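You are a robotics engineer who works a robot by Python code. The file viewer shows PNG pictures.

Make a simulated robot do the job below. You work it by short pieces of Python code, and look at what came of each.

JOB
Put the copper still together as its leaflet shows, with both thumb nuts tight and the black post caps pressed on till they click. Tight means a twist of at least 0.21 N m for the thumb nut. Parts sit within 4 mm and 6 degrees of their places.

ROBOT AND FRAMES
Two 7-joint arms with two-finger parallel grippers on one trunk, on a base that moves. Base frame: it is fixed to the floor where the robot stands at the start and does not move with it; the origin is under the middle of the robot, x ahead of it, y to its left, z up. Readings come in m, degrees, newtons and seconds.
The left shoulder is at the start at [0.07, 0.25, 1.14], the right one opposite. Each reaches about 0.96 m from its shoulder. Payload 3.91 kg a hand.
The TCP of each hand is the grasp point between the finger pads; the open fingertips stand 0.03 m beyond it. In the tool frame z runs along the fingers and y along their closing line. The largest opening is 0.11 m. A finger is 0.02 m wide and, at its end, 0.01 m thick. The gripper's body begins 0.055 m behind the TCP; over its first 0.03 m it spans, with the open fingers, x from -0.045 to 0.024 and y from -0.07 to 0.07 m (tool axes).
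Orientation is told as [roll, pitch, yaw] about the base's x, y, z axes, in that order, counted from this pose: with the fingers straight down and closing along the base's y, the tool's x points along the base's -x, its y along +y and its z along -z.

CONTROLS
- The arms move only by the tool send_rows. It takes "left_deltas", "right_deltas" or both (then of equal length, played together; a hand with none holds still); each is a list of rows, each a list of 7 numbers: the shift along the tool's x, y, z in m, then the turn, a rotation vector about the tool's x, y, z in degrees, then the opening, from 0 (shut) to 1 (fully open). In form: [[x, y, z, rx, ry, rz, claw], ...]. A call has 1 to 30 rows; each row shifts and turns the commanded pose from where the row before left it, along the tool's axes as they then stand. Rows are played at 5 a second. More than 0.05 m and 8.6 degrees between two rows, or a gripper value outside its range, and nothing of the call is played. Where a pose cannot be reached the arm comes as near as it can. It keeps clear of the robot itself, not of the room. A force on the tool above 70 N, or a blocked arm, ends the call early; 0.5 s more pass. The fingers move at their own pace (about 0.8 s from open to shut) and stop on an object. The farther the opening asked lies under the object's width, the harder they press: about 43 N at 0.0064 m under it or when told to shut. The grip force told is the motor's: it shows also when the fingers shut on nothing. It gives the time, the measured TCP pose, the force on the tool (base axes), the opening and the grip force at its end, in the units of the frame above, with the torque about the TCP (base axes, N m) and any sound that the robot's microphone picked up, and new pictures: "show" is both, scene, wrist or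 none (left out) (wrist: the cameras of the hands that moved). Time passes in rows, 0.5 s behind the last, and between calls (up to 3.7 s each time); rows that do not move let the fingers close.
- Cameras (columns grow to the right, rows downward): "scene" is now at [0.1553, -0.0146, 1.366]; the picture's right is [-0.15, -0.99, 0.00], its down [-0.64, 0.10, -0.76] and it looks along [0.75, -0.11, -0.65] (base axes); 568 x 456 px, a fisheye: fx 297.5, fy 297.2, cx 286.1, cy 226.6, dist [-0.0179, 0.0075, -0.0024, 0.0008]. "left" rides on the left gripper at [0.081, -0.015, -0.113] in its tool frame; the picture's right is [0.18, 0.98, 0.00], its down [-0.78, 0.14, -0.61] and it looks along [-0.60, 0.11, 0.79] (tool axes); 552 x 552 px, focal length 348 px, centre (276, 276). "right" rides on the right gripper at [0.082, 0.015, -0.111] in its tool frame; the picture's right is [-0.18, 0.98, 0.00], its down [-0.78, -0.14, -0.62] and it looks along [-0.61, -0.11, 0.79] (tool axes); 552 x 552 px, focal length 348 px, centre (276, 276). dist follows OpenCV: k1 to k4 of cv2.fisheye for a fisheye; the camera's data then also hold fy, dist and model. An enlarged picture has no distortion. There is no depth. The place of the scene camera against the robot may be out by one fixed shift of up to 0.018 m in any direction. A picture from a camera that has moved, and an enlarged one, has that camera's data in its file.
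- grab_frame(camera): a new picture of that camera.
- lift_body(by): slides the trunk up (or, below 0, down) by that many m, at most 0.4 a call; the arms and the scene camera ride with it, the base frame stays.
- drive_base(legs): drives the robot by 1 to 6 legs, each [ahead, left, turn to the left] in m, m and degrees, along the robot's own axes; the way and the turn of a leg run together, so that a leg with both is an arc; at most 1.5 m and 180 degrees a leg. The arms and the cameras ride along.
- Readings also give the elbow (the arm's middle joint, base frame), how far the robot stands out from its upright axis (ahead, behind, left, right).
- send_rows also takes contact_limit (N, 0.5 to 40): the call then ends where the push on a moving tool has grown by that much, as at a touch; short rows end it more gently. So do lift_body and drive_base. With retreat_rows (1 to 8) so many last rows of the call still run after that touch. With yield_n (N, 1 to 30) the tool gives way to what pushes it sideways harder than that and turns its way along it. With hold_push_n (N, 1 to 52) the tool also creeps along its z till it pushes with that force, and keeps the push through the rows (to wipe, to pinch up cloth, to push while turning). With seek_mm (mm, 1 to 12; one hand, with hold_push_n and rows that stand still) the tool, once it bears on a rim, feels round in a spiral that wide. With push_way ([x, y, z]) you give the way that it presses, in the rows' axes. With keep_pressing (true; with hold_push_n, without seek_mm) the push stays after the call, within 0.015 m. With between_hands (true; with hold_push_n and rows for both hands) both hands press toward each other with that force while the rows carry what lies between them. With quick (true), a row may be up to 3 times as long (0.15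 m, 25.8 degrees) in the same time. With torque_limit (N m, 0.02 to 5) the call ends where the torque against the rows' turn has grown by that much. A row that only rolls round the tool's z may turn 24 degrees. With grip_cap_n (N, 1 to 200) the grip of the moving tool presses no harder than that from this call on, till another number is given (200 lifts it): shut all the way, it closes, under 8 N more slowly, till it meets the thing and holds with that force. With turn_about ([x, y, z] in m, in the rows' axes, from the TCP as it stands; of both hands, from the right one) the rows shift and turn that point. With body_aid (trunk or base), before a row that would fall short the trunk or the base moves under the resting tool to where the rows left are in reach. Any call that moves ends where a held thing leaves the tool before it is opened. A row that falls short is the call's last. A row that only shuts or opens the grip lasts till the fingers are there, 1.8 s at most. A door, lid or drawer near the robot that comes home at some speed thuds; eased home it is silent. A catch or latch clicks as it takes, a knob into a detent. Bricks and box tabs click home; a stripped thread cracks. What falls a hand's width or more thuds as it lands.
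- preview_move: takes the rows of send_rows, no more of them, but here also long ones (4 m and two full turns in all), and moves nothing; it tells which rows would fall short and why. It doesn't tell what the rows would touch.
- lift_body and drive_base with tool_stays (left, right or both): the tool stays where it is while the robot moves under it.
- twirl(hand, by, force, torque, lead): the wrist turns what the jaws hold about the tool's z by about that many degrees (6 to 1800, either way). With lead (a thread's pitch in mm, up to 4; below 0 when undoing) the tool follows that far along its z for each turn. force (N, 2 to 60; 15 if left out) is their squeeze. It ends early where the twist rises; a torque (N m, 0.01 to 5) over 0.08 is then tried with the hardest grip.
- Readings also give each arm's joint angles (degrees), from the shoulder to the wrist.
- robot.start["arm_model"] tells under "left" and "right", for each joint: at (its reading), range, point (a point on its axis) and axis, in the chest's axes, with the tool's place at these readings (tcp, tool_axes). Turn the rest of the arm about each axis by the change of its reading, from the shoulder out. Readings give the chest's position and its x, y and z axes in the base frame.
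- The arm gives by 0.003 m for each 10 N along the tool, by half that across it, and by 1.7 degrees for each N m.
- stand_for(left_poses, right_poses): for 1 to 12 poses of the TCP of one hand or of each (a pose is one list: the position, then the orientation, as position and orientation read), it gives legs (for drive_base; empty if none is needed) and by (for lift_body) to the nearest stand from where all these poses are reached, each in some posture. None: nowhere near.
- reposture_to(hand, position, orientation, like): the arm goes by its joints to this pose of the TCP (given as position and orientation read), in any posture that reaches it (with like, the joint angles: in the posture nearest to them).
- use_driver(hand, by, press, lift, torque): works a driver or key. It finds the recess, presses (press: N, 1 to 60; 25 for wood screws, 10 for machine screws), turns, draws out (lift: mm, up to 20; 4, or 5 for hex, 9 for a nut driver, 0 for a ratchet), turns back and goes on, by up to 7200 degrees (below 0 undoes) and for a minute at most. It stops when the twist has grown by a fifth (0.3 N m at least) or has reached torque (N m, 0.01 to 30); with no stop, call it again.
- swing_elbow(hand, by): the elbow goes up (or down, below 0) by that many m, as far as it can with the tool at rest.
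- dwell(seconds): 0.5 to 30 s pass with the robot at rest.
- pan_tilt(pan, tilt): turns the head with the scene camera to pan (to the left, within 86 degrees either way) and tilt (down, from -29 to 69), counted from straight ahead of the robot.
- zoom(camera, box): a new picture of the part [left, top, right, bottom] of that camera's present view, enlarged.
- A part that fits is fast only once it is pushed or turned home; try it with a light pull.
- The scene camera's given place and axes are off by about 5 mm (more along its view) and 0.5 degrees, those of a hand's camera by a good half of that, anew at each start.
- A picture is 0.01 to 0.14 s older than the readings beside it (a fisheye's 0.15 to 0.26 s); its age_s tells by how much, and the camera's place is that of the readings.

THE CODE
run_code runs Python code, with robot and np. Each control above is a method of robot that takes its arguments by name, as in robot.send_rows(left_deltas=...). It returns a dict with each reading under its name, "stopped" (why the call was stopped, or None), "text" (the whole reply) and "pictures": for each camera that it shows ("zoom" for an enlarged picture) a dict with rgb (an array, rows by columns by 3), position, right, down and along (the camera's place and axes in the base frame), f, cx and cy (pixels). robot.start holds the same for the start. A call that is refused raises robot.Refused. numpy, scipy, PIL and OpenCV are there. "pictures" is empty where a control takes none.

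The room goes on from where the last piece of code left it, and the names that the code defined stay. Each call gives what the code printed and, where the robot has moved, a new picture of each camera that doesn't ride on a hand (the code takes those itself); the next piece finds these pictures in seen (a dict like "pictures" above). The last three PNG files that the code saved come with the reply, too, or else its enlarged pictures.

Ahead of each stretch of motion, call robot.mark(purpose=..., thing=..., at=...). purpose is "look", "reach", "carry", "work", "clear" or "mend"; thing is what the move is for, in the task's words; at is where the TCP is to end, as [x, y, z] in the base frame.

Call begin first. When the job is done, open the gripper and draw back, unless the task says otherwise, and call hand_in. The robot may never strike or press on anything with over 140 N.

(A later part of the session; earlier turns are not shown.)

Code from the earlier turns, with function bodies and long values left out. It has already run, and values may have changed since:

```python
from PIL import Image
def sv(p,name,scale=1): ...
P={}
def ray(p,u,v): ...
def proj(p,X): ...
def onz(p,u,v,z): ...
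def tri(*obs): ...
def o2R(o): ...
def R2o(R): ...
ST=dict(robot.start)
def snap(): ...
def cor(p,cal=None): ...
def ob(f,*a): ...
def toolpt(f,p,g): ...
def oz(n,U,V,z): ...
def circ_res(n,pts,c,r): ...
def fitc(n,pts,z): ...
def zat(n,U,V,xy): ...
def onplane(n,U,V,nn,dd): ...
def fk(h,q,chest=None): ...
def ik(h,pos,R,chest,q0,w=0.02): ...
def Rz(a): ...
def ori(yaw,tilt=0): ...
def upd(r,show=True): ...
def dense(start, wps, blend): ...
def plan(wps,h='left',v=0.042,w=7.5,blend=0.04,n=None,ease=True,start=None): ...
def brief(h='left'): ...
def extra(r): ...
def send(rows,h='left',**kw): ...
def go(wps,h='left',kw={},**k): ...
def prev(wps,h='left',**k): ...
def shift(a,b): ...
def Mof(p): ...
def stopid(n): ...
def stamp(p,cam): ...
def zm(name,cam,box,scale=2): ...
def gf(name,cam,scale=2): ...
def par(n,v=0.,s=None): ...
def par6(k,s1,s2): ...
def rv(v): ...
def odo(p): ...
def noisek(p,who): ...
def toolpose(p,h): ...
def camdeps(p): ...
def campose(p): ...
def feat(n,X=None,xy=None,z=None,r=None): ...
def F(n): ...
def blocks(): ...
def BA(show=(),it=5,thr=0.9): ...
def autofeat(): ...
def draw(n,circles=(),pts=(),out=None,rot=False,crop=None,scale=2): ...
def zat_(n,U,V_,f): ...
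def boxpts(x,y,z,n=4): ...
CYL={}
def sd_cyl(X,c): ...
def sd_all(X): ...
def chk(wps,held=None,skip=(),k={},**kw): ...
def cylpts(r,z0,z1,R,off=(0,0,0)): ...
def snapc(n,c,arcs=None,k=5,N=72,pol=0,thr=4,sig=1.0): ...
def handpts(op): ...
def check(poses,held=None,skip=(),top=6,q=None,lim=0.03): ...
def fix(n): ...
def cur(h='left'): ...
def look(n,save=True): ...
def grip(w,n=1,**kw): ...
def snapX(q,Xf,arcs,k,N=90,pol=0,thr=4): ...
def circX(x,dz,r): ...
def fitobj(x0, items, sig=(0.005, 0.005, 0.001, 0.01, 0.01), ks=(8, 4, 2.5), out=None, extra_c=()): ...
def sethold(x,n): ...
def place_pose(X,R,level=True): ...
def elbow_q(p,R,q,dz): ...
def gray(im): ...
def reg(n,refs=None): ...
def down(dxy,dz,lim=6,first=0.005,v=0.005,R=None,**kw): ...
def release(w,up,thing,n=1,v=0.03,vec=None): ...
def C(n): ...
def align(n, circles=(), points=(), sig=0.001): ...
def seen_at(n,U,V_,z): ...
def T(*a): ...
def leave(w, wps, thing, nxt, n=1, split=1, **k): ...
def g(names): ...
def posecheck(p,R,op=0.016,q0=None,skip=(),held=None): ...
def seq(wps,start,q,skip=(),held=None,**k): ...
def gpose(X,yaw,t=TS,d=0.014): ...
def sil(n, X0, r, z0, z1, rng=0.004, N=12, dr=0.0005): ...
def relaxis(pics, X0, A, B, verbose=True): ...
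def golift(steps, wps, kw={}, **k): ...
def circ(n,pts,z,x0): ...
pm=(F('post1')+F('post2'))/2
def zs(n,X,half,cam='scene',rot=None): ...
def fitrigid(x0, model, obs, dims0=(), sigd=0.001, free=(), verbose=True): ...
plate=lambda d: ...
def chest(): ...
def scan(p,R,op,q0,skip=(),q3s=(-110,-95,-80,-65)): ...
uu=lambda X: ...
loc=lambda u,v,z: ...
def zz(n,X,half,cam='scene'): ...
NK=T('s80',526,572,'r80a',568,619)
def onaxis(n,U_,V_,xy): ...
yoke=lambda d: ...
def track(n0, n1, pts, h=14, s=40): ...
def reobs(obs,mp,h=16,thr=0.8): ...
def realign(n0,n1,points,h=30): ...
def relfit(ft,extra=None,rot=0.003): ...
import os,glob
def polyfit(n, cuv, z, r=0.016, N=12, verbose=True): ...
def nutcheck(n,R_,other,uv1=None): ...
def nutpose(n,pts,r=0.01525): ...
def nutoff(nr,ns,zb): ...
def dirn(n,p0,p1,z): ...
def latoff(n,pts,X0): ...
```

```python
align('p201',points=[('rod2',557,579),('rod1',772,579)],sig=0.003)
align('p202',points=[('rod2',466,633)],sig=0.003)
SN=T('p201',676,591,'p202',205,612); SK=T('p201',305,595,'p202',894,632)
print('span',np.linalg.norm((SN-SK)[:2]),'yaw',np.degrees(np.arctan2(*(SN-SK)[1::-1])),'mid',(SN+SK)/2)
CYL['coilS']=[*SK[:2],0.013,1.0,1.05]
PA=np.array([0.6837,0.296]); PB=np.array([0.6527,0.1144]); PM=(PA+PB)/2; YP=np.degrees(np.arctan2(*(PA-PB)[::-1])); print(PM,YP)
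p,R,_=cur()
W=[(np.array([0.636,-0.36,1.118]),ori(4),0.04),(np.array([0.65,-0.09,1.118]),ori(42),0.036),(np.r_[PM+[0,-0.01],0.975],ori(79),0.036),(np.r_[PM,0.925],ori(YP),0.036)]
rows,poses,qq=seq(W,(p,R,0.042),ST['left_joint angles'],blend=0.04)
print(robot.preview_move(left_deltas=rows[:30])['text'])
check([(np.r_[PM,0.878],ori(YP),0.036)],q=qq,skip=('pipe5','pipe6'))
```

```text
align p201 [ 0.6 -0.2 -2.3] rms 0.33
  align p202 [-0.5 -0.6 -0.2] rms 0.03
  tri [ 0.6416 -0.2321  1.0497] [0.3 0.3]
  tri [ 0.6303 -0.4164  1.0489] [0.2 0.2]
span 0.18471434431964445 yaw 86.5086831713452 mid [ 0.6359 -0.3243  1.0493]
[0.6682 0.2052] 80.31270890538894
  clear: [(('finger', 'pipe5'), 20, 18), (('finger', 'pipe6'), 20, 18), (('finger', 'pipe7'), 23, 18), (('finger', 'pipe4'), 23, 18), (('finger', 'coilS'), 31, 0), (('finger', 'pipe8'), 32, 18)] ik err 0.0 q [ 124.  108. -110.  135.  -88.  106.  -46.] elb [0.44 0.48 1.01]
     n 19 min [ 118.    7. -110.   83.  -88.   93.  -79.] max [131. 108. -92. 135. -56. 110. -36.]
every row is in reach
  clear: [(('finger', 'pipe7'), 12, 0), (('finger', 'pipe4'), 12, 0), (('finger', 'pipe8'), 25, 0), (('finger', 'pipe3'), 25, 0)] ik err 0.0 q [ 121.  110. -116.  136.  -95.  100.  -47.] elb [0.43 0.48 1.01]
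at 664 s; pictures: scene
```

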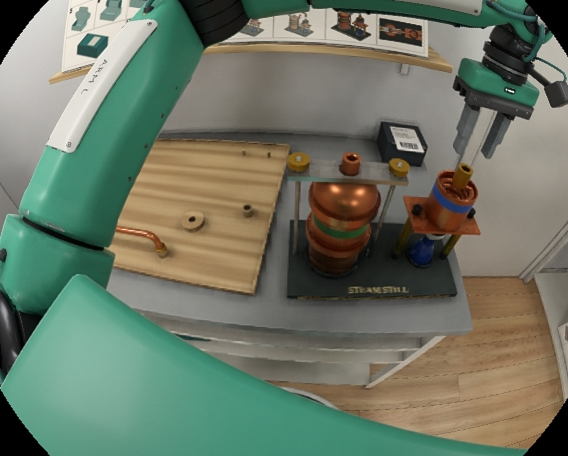

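```python
robot.mark(purpose='reach',thing='pipe',at=[float(PM[0]),float(PM[1]),0.878])
go(W,blend=0.04)
look('p203')
zz('p204',np.r_[PM,0.85],55)
```

```text
>> left joints allow a turn about the tool's z of: [120.0, -210.0]
t 668.8 stop None | left [0.669, 0.2033, 0.9265] [0.3, 0.1, 80.2] F [0.1, 0.2, -1.0] T [-0.01, 0.01, -0.01] op 0.0371 gf 0.1 
   q [117.1, 107.3, -103.6, 135.6, -86.3, 104.3, -45.3] elb [0.444, 0.4843, 1.0284] chest z 1.0741
   err mm [ 0.8 -1.9  1.5] deg [-0.05  0.31 -0.11] 19 rows
  est [0.6683 0.2037 0.9254] [ 0.26  0.08 80.05] reading-est mm [ 0.7 -0.4  1.1]
at 669 s; pictures: scene, p203.png, p204.png
```

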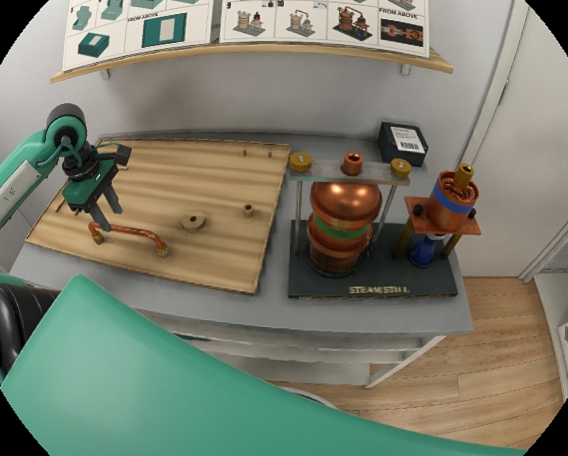

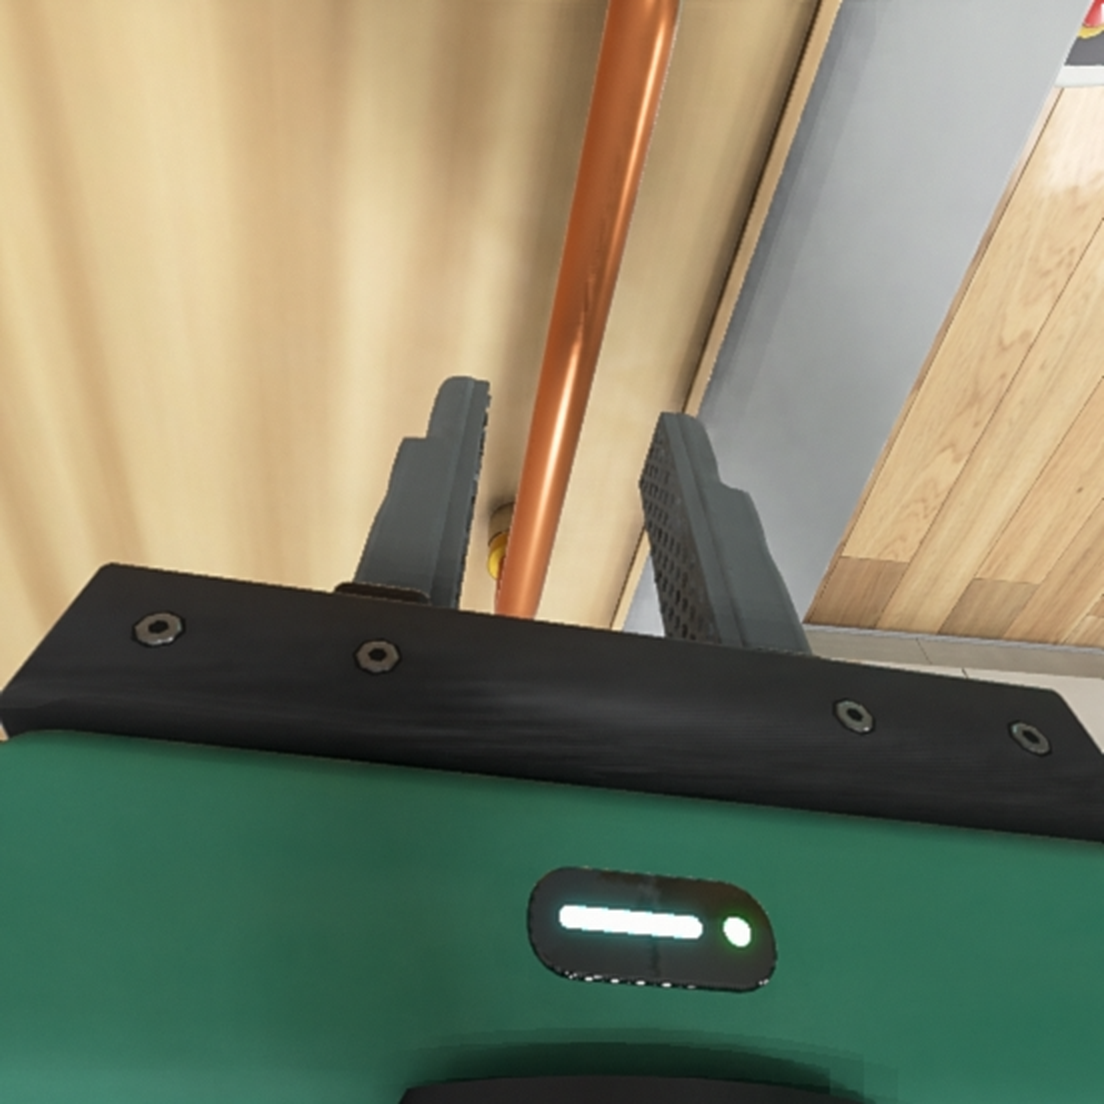

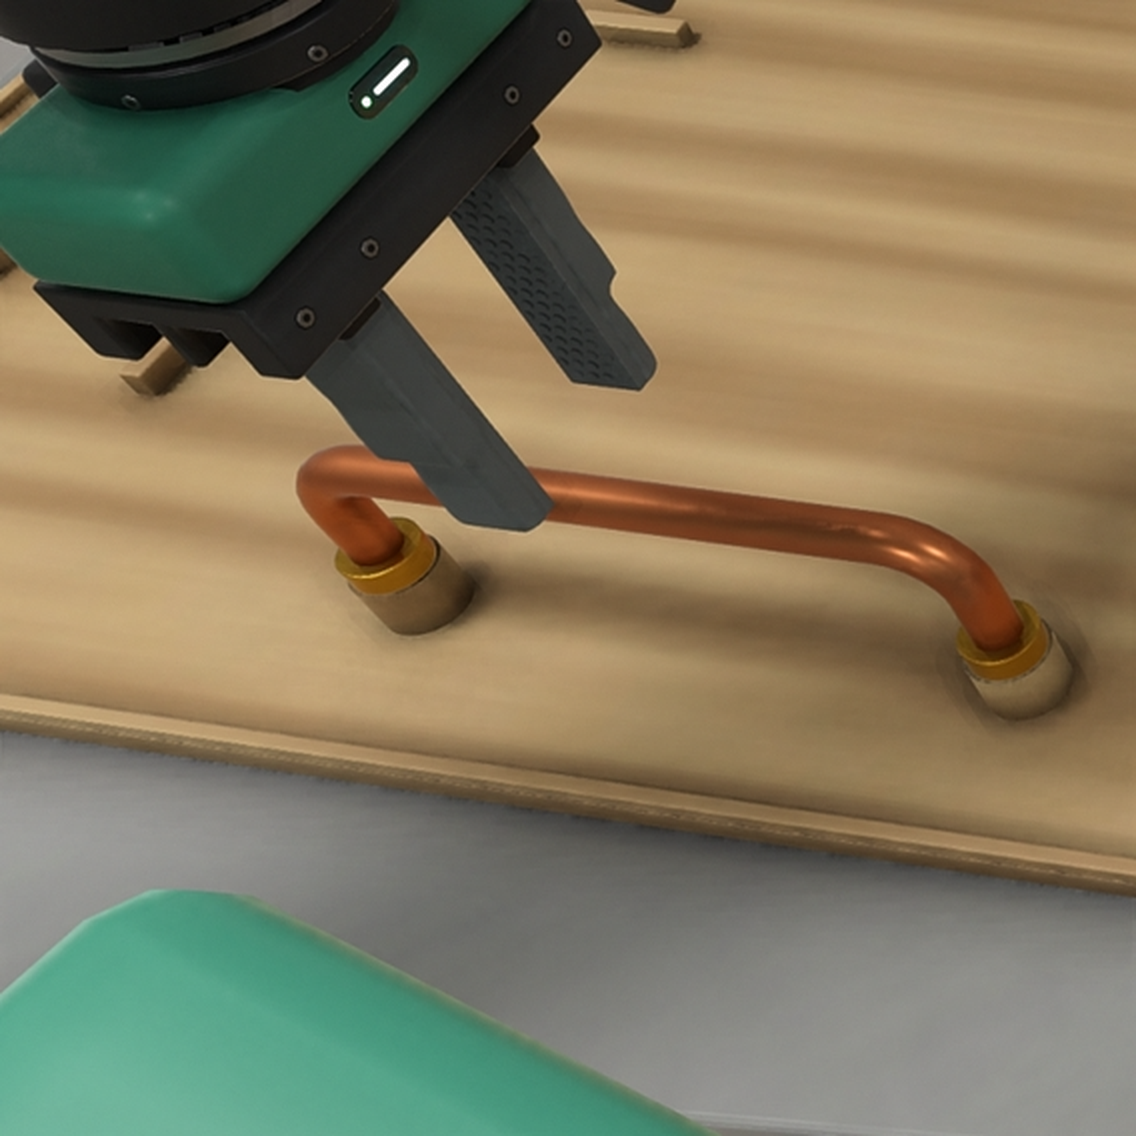

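```python
t,Re=toolpose(P['p203'],'left')
for z in (0.862,0.866,0.870):
    a,b=oz('p203',646,0,z),oz('p203',518.5,600,z); c,d=oz('p204',570,497,z),oz('p204',840,533,z)
    e=(b-a)/np.linalg.norm(b-a); nrm=np.array([e[1],-e[0],0])
    print(z,'yaw',np.degrees(np.arctan2(e[1],e[0])).round(2),np.degrees(np.arctan2(*(c-d)[1::-1])).round(2),'lat hand',((a-t)@nrm*1e3).round(2),'scene',((c-t)@nrm*1e3).round(2),((d-t)@nrm*1e3).round(2),'dia',(np.linalg.norm(oz('p203',555,300,z)-oz('p203',610,311,z))*1e3).round(1))
for z in (0.830,0.833,0.836):
    a,b=oz('p204',377,547,z),oz('p204',997,633,z); print(z,'span',np.linalg.norm(a-b).round(4),'along',(((a+b)/2-t)@e*1e3).round(1),'lat',((a-t)@nrm*1e3).round(1),((b-t)@nrm*1e3).round(1))
```

```text
0.862 yaw 80.09 79.8 lat hand -0.49 scene 7.08 6.69 dia 14.2
0.866 yaw 80.09 79.8 lat hand -0.07 scene 4.35 3.96 dia 13.8
0.87 yaw 80.09 79.8 lat hand 0.36 scene 1.62 1.23 dia 13.5
0.83 span 0.187 along 5.0 lat 3.5 2.3
0.833 span 0.1857 along 2.4 lat 1.6 0.4
0.836 span 0.1845 along -0.1 lat -0.3 -1.5
at 669 s; pictures: none, as the robot has not moved
```

```python
p,R,_=cur(); dxy=0.0004*nrm+0.0006*e
go([(p+dxy+[0,0,-0.02],ori(80.1)),(p+dxy+[0,0,-0.040],ori(80.1))],v=0.012,blend=0.002)
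look('p205')
zz('p206',np.r_[PM,0.85],55)
```

```text
>> left joints allow a turn about the tool's z of: [120.0, -210.0]
t 670.5 stop None | left [0.6652, 0.205, 0.8885] [-0.1, 0.1, 80.1] F [-0.2, 0.0, 0.2] T [-0.02, 0.0, 0.01] op 0.0371 gf 0.1 
   q [114.8, 109.2, -109.0, 136.5, -92.3, 98.8, -46.6] elb [0.4295, 0.4851, 1.0244] chest z 1.0739
   err mm [-3.6  0.8  3.1] deg [-0.12 -0.08  0.  ] 6 rows
  est [0.6665 0.2048 0.8856] [-0.13 -0.04 79.93] reading-est mm [-1.3  0.2  2.9]
at 670 s; pictures: scene, p205.png, p206.png
```

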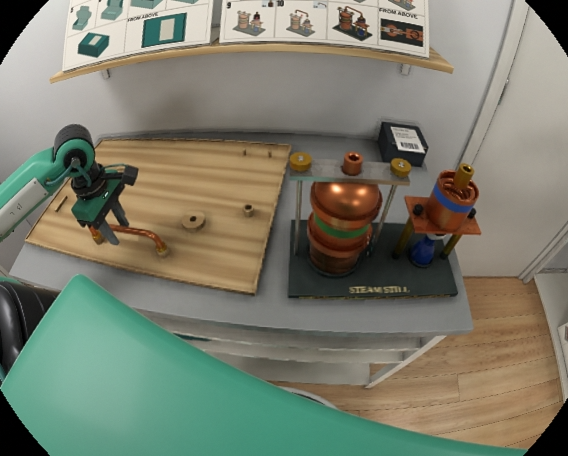

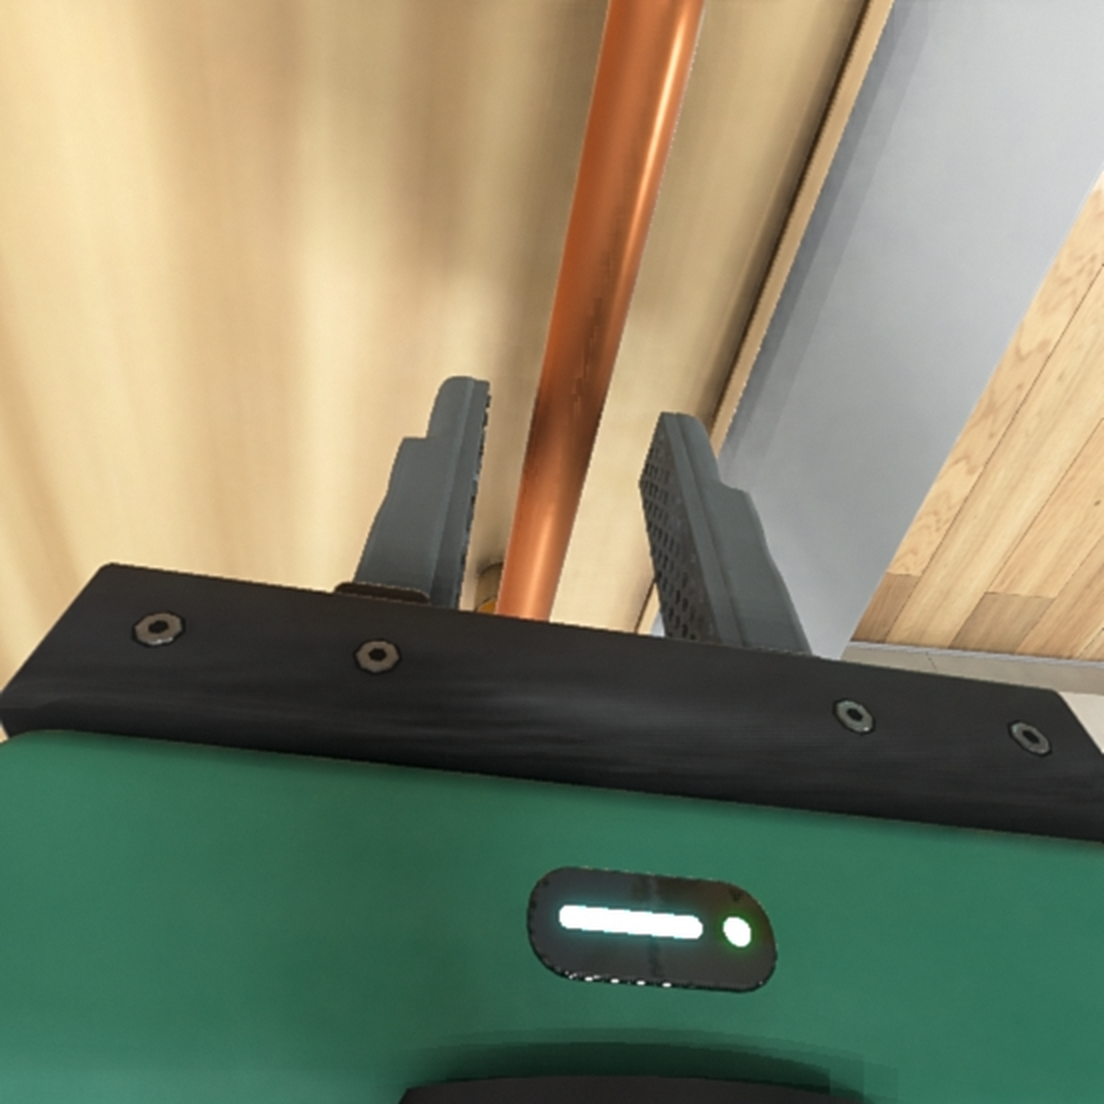

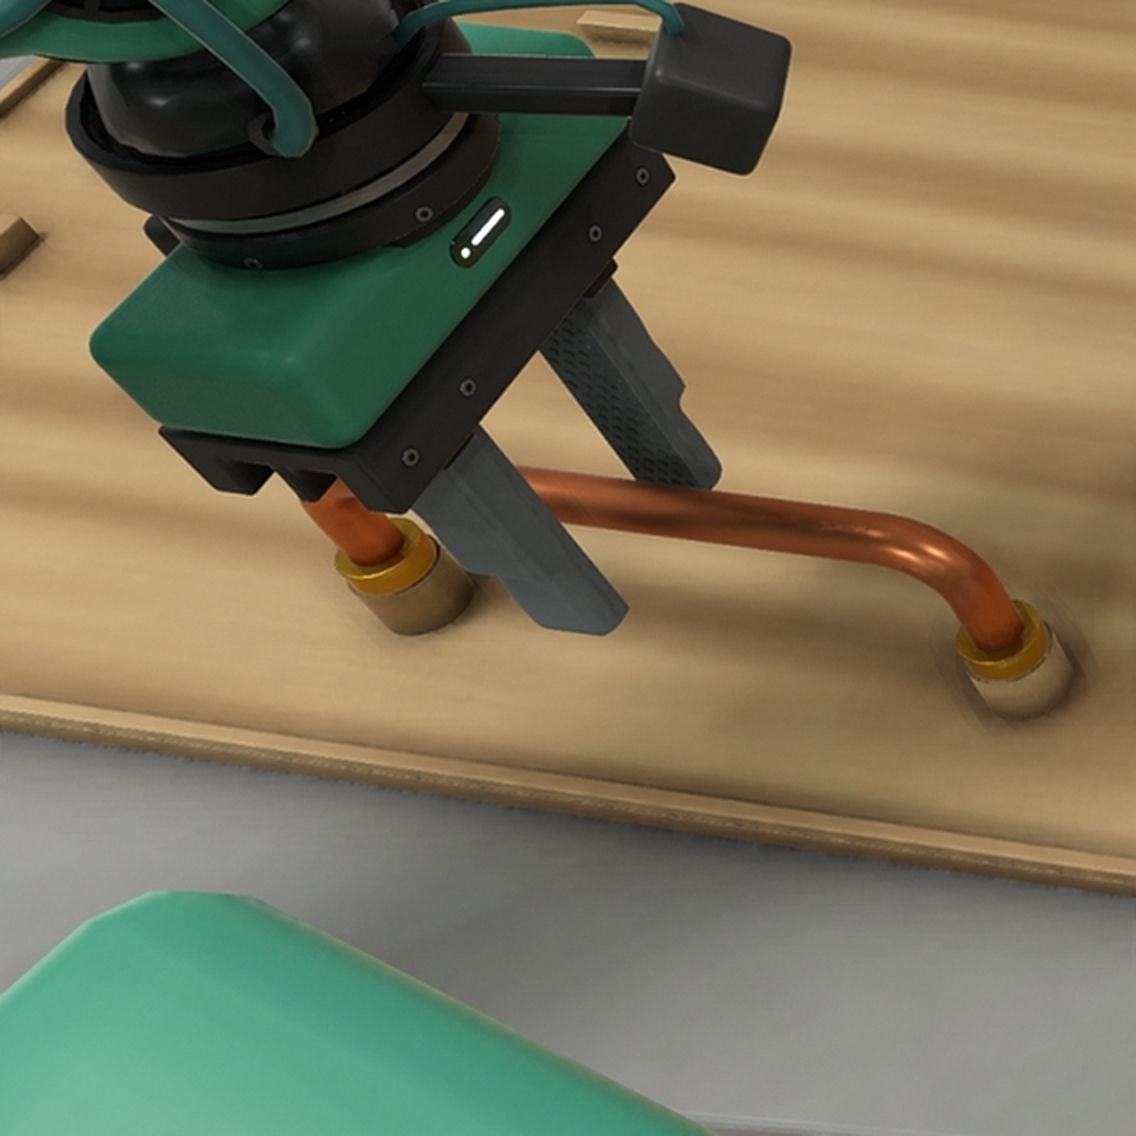

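```python
t,Re=toolpose(P['p205'],'left')
for z in (0.868,0.871,0.874):
    a,b=oz('p205',657,0,z),oz('p205',524.5,610,z); e=(b-a)/np.linalg.norm(b-a); nrm=np.array([e[1],-e[0],0])
    print(z,'yaw',np.degrees(np.arctan2(e[1],e[0])).round(2),'lat',((a-t)@nrm*1e3).round(2),'dia',(np.linalg.norm(oz('p205',556,300,z)-oz('p205',624,313,z))*1e3).round(1))
lat=(oz('p205',657,0,0.871)-t)@nrm
sh=Re.T@(nrm*lat*0.6)
send([[*map(float,sh),0,0,0,0.026/0.11],[0,0,0,0,0,0,0.02/0.11],[0,0,0,0,0,0,0]],grip_cap_n=45)
look('p207')
zz('p208',np.r_[PM,0.85],55)
```

```text
0.868 yaw 80.2 lat 2.61 dia 12.9
0.871 yaw 80.2 lat 2.95 dia 12.6
0.874 yaw 80.2 lat 3.28 dia 12.3
   >> left joints allow a turn about the tool's z of: [120.0, -210.0]
t 671.6 stop None | left [0.6692, 0.2048, 0.8864] [0.1, -0.1, 80.1] F [-0.5, -0.7, 0.4] T [-0.03, 0.02, -0.01] op 0.0129 gf 43.6 
   q [114.6, 108.7, -109.0, 136.0, -92.2, 98.6, -46.6] elb [0.4361, 0.4849, 1.0232] chest z 1.0738
  est [0.6691 0.2047 0.8862] [ 0.1  -0.11 80.01] reading-est mm [0.1 0.1 0.2]
at 672 s; pictures: scene, p207.png, p208.png
```

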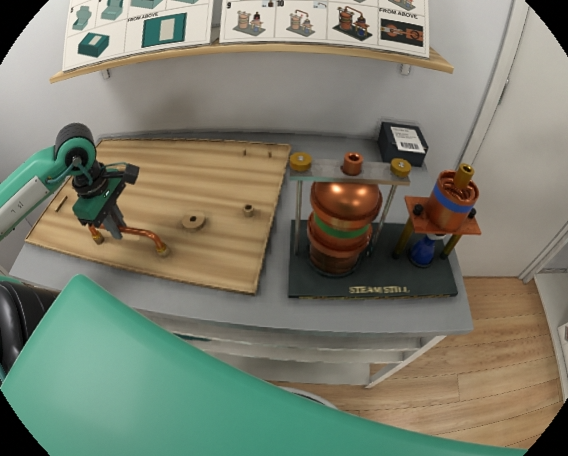

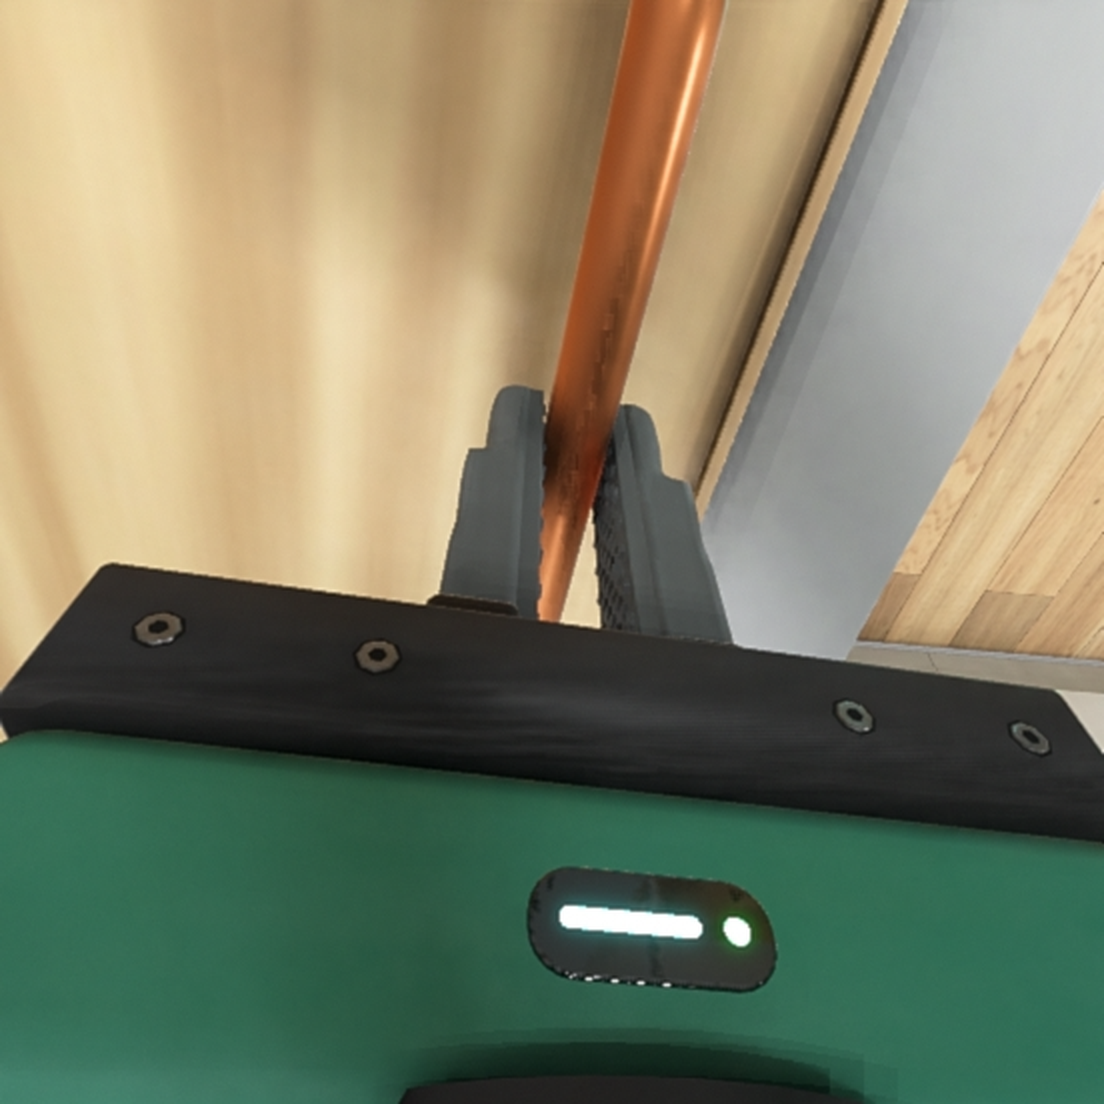

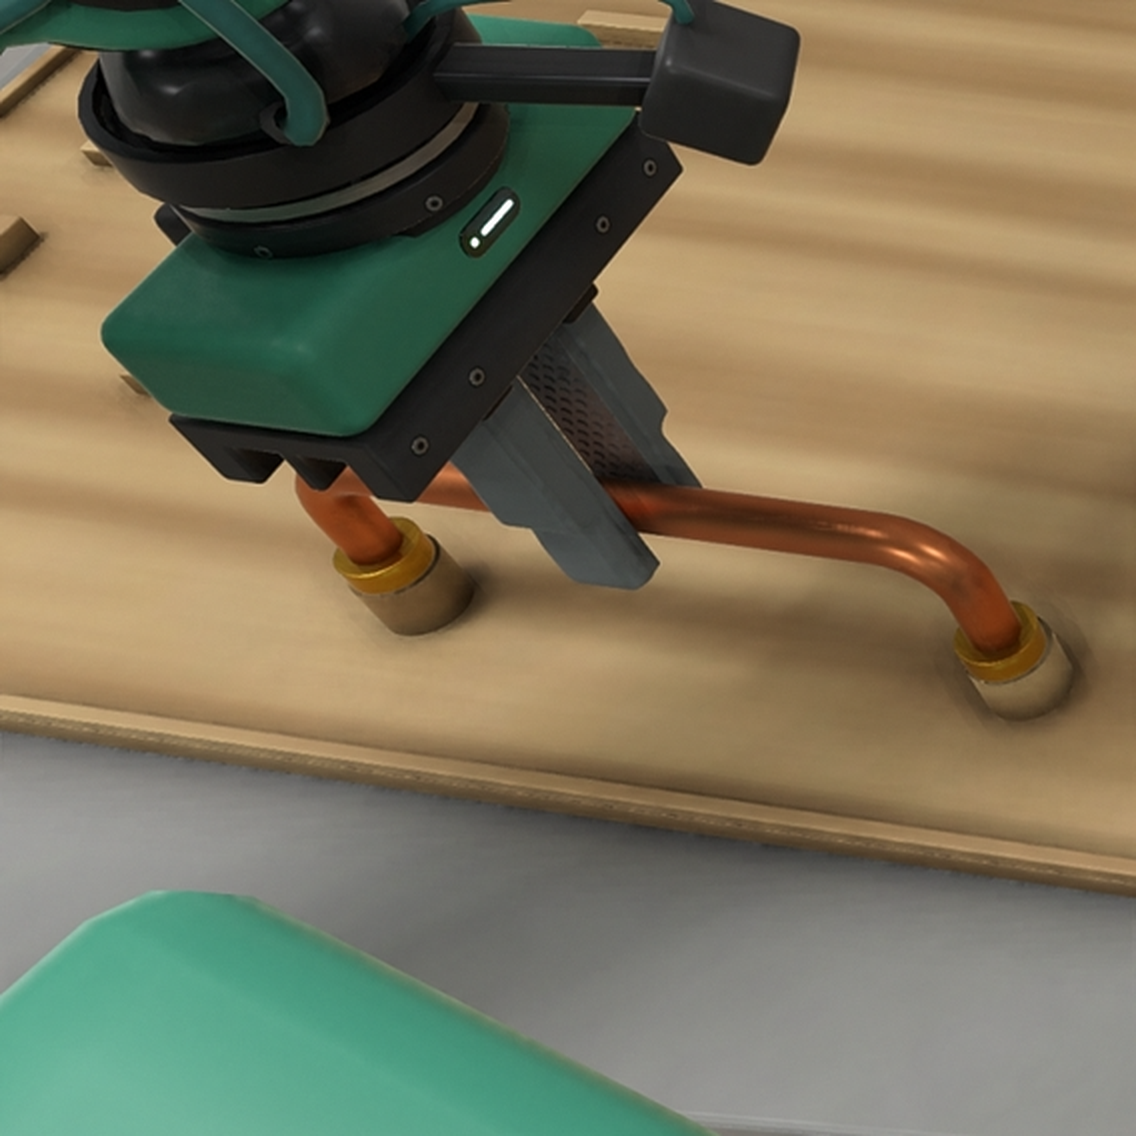

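```python
for k in list(CYL):
    if k.startswith('pipe'): CYL.pop(k)
p,R,_=cur(); MID=(SN+SK)/2
pipeH=np.vstack([cylpts(0.0125,-0.077,-0.02,R,off=s*0.0923*e) for s in (1,-1)])
W=[(np.array([0.666,0.18,1.01]),ori(81)),(np.array([0.656,0.03,1.15]),ori(83)),(np.array([MID[0]+0.002,MID[1]+0.03,1.152]),ori(86.5)),(np.array([MID[0],MID[1],1.148]),ori(86.5)),(np.array([MID[0],MID[1],1.135]),ori(86.5))]
rows,poses,qq=seq(W,(p+[0,0,0.04],R,0.013),ST['left_joint angles'],skip=('board',),held=pipeH,blend=0.04)
pv=robot.preview_move(left_deltas=[[0,0,-0.04,0,0,0,0]]+rows[:29])['text']; print(pv)
if 'every row' in pv:
    robot.mark(purpose='carry',thing='pipe',at=[float(MID[0]),float(MID[1]),1.108])
    golift([[0,0,0.01],[0,0,0.028]],W,blend=0.04)
    look('p209',False)
    zz('p210',SN+[0,0,0.012],46,'right'); zz('p211',SK+[0,0,0.012],50,'right')
    zz('p212',SN+[0,0,0.012],22); zz('p213',SK+[0,0,0.012],22)
    im=Image.new('RGB',(1400,1400))
    for i,n in enumerate(['p210','p211','p212','p213']): im.paste(Image.open(n+'.png').resize((700,700)),(700*(i%2),700*(i//2)))
    im.save('quad.png')
```

```text
clear: [(('held', 'domeN'), 8, 17), (('held', 'coilS'), 8, 17), (('held', 'rod1'), 28, 9), (('held', 'rod2'), 29, 13), (('held', 'nutB'), 31, 9), (('held', 'yoke3'), 31, 17)] ik err 0.8 q [123.  16. -94.  92. -58.  94.   8.] elb [0.69 0.04 1.29]
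     n 18 min [ 119.   16. -102.   91.  -84.   94.  -43.] max [131. 105. -88. 135. -53. 113.   8.]
every row is in reach
   >> left joints allow a turn about the tool's z of: [190.0, -200.0]
t 676.6 stop None | left [0.6382, -0.3255, 1.1396] [-0.1, 0.3, 86.5] F [0.6, -0.3, -0.7] T [-0.02, 0.01, 0.02] op 0.0129 gf 42.9 
   q [123.7, 16.2, -93.4, 92.7, -57.7, 94.2, 8.3] elb [0.6928, 0.0457, 1.2916] chest z 1.0748
   err mm [ 2.3 -1.2  4.6] 20 rows
  est [ 0.6392 -0.3243  1.1378] [-0.17  0.2  86.45] reading-est mm [-1.  -1.2  1.8]
at 677 s; pictures: scene, p212.png, p213.png, quad.png
```

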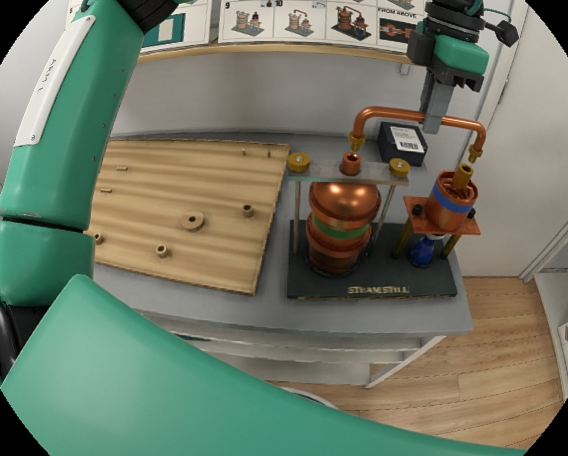

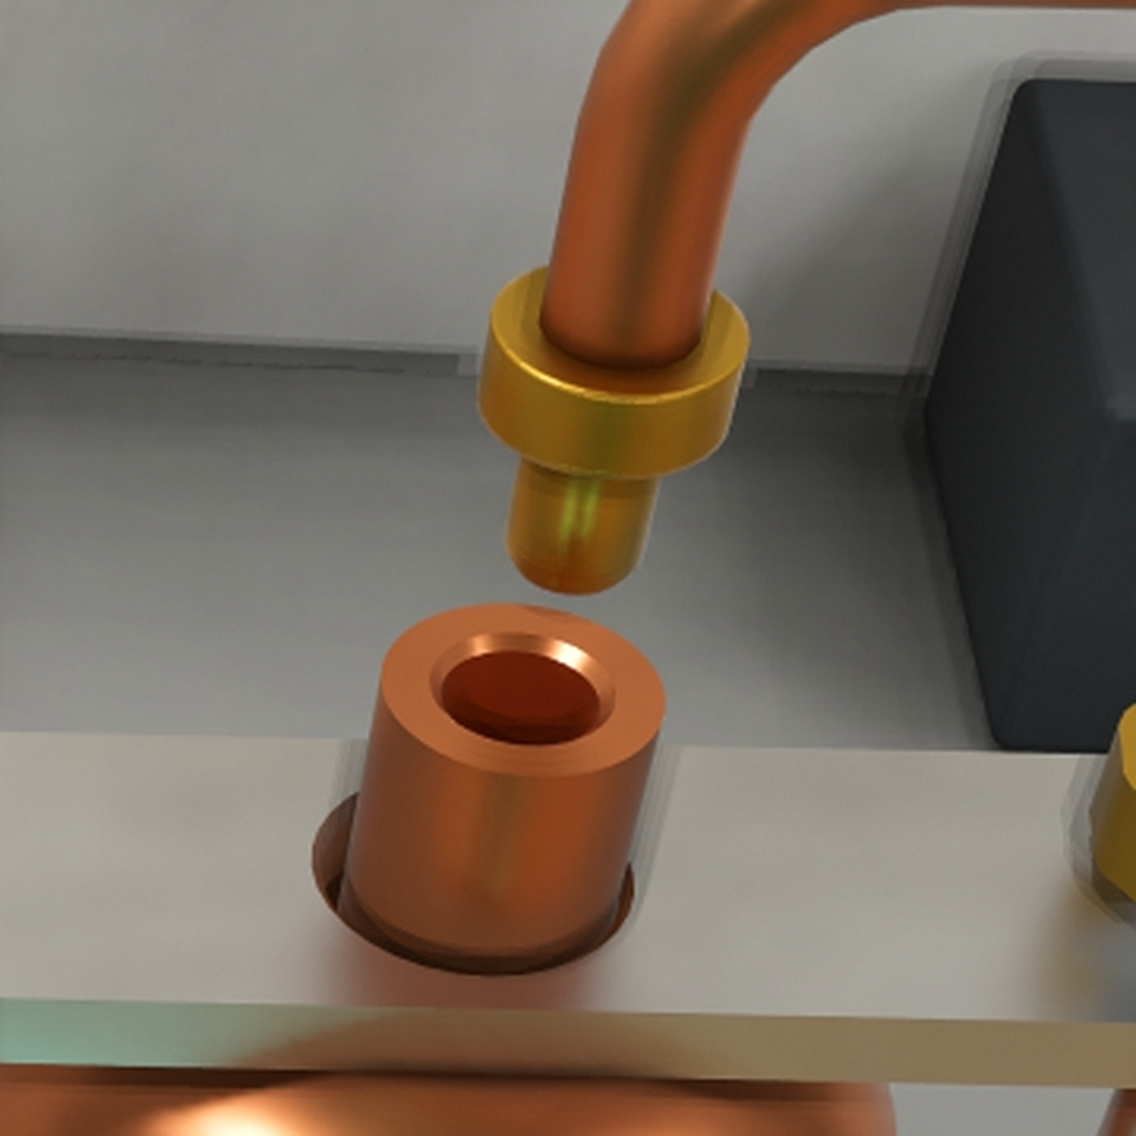

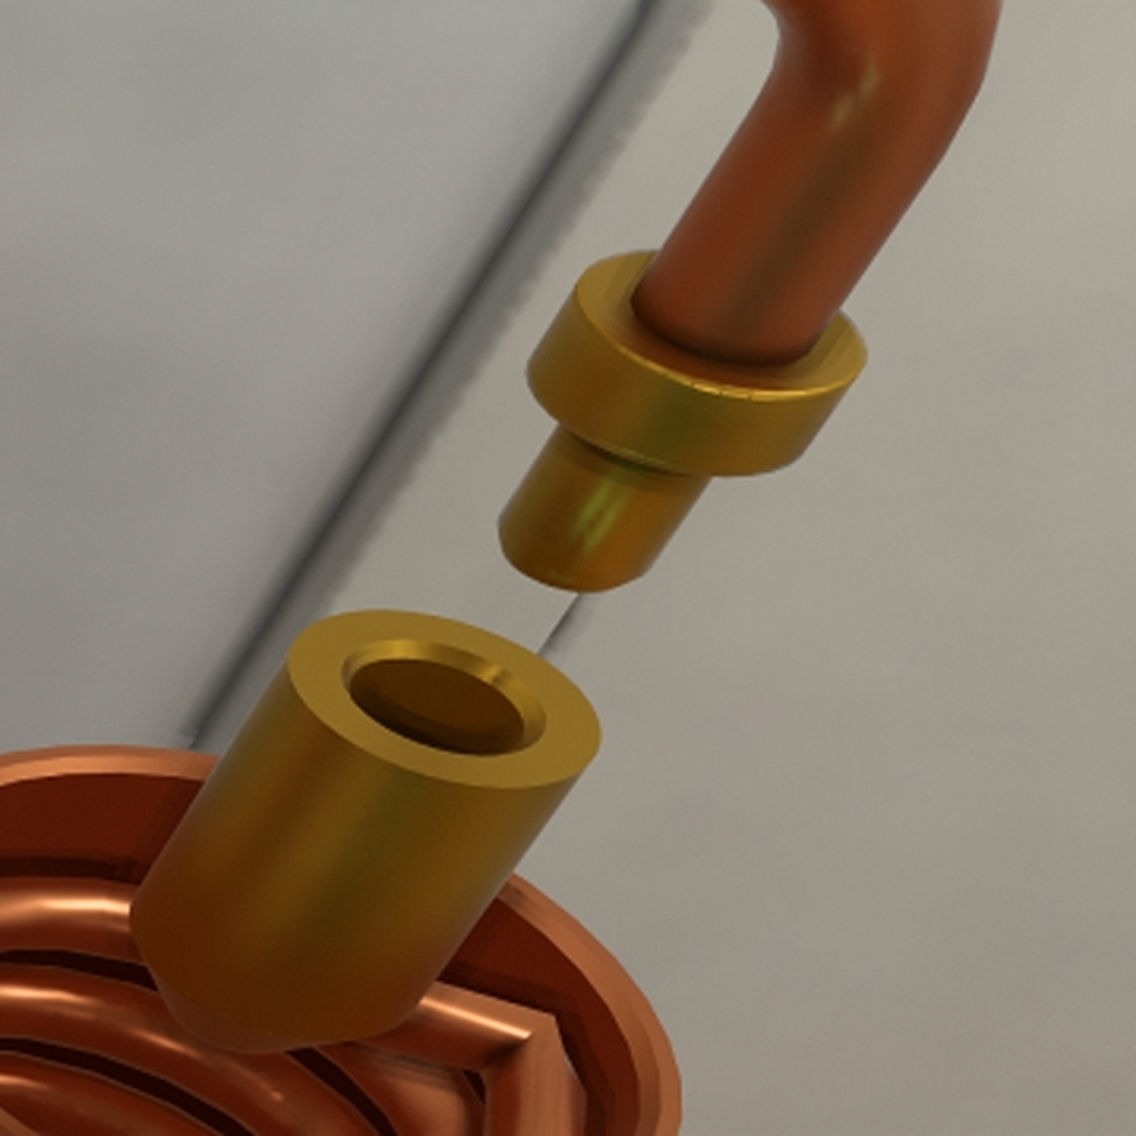

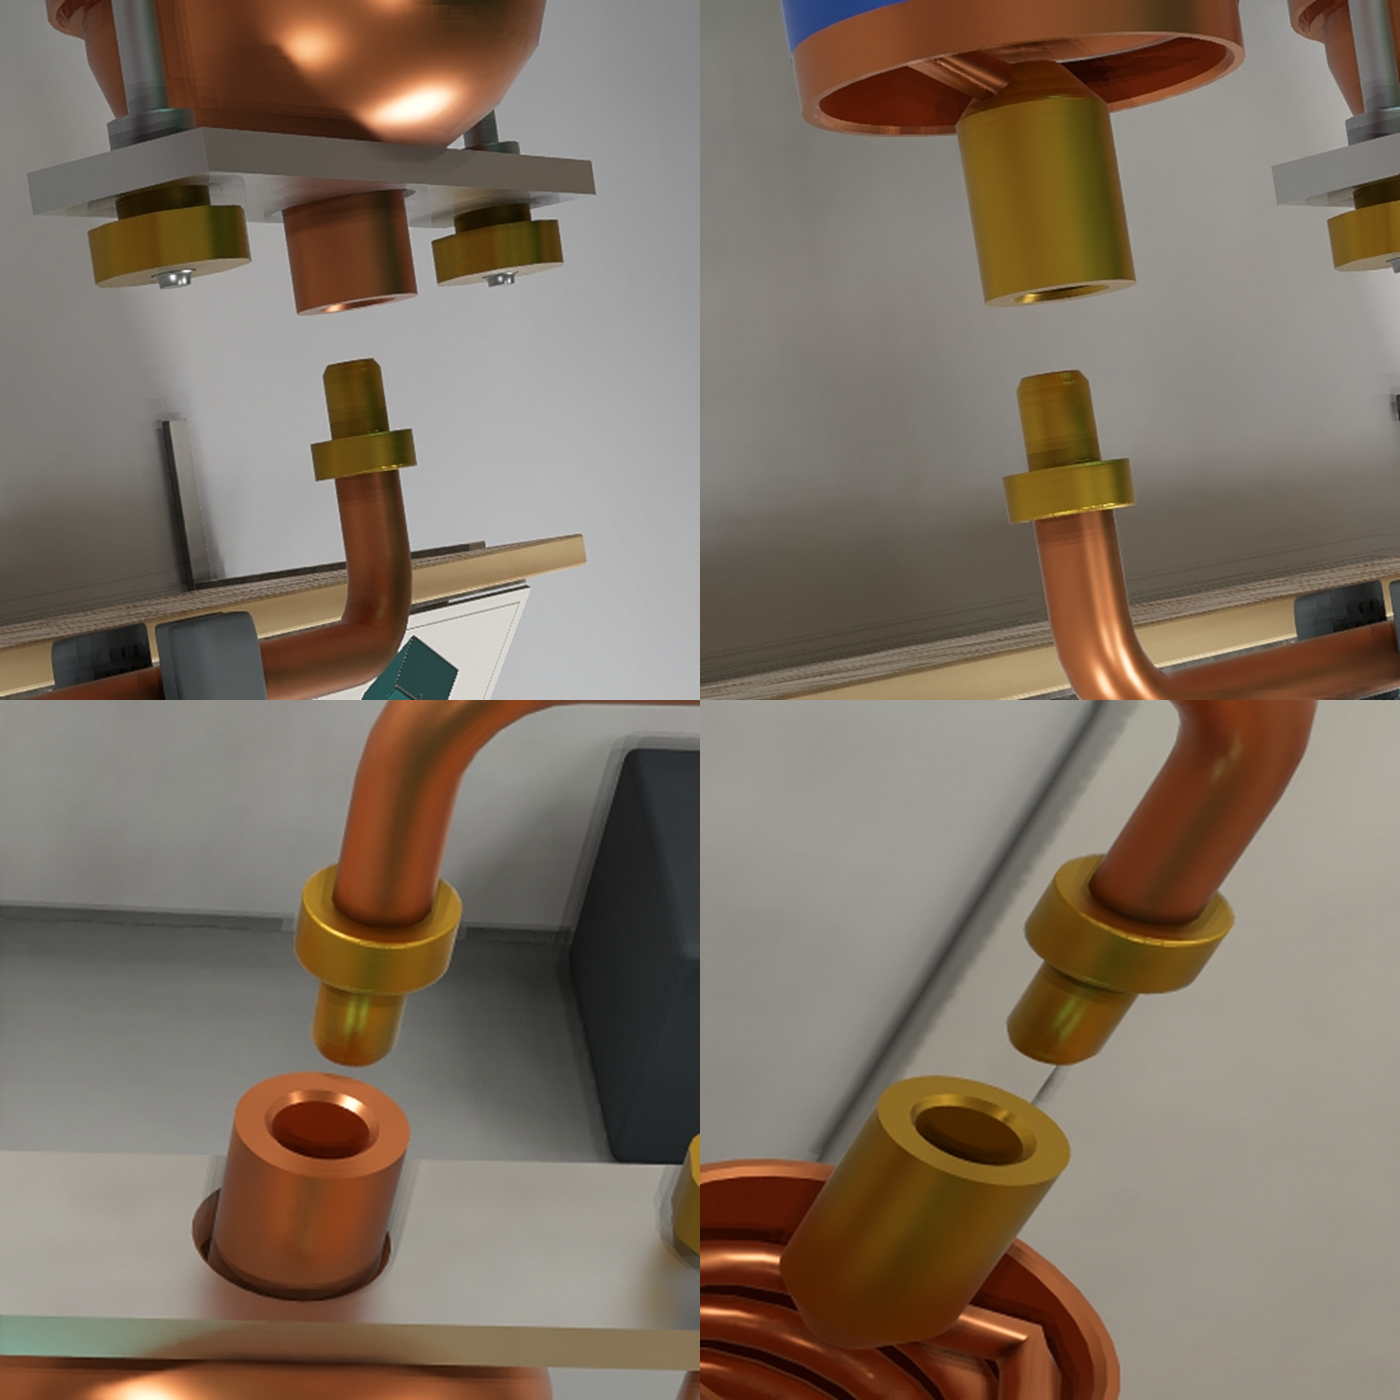

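```python
def pipeoff(nr,ns,X0,zt,rng=0.005):
    P[nr]['dt']=P['n234']['dt'].copy(); U=[];D=[]
    for n in (nr,ns):
        u,o1,r1,s1=sil(n,X0,0.0129,1.034,1.047,rng=0.003); _,o2,r2,s2=sil(n,X0,0.0062,zt+0.003,zt+0.008,rng=rng,dr=0.0008); _,o3,r3,s3=sil(n,X0,0.0113,zt+0.0175,zt+0.022,rng=rng,dr=0.0008)
        print('  ',n,u.round(2),'socket %.2f (r %.2f) spigot %.2f (r %.2f) collar %.2f (r %.2f)'%(o1*1e3,r1*1e3,o2*1e3,r2*1e3,o3*1e3,r3*1e3)); U.append(u); D.append([o2-o1,o3-o1])
    d=np.linalg.solve(np.array(U),np.array(D)).T; print('   spigot',(d[0]*1e3).round(2),'collar',(d[1]*1e3).round(2)); return d
P['p210']['dt']=P['n234']['dt'].copy(); P['p211']['dt']=P['n234']['dt'].copy()
k_=1104/700
zN=onaxis('p210',351*k_,361*k_,SN[:2])[2]; zK=onaxis('p211',351*k_,374*k_,SK[:2])[2]; onaxis('p210',357*k_,303*k_,SN[:2]); onaxis('p211',361*k_,293*k_,SK[:2])
dN=pipeoff('p210','p212',SN,zN); dK=pipeoff('p211','p213',SK,zK)
```

```text
z [1.0611] [10.  -1.5]
  z [1.062] [13.6 -2.2]
  z [1.0492] [-1.1  0.2]
  z [1.0488] [-4.2  0.7]
   p210 [-0.85  0.52] socket 0.30 (r 12.95) spigot -2.95 (r 6.20) collar -2.95 (r 10.90)
   p212 [0.29 0.96] socket 0.65 (r 13.00) spigot -1.00 (r 5.85) collar -1.05 (r 10.85)
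   spigot [ 2.32 -2.43] collar [ 2.29 -2.48]
   p211 [-0.73  0.69] socket 0.90 (r 12.90) spigot -3.05 (r 6.15) collar -3.05 (r 10.75)
   p213 [0.67 0.74] socket 0.70 (r 12.95) spigot -1.00 (r 6.10) collar -0.90 (r 10.85)
   spigot [ 1.75 -3.9 ] collar [ 1.82 -3.83]
at 677 s; pictures: none, as the robot has not moved
```

```python
down([-0.0016,0.0027],0.0088,lim=4,first=0.005,v=0.003,R=ori(86.6))
def quad(tag):
    zz(tag+'a',SN+[0,0,0.012],46,'right'); zz(tag+'b',SK+[0,0,0.012],50,'right')
    zz(tag+'c',SN+[0,0,0.012],22); zz(tag+'d',SK+[0,0,0.012],22)
    im=Image.new('RGB',(1400,1400))
    for i,n in enumerate('abcd'):
        im.paste(Image.open(tag+n+'.png').resize((700,700)),(700*(i%2),700*(i//2))); os.remove(tag+n+'.png')
    im.save(tag+'.png')
quad('p214')
dN=pipeoff('p214a','p214c',SN,zN-0.009); dK=pipeoff('p214b','p214d',SK,zK-0.009)
```

```text
>> left joints allow a turn about the tool's z of: [190.0, -200.0]
t 677.8 stop None | left [0.6365, -0.3201, 1.1286] [0.0, 0.2, 87.2] F [0.3, 0.2, -1.2] T [0.02, 0.0, 0.02] op 0.0129 gf 43.6 
   q [123.2, 16.9, -93.8, 94.4, -58.2, 93.3, 9.4] elb [0.6951, 0.0483, 1.2852] chest z 1.0748
   err mm [-1.1  1.5 -0.4] deg [-0.2   0.01  0.6 ] 4 rows
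   p214a [-0.85  0.52] socket 0.25 (r 12.95) spigot 1.05 (r 6.20) collar 1.00 (r 10.85)
   p214c [0.29 0.96] socket 0.55 (r 13.00) spigot 4.05 (r 6.10) collar 4.15 (r 10.80)
   spigot [1.09 3.33] collar [1.19 3.4 ]
   p214b [-0.73  0.69] socket 0.80 (r 12.90) spigot 0.15 (r 6.15) collar 0.15 (r 10.75)
   p214d [0.67 0.74] socket 0.70 (r 12.95) spigot 3.65 (r 6.20) collar 3.65 (r 10.85)
   spigot [2.5  1.71] collar [2.5  1.71]
at 678 s; pictures: scene, p214.png
```

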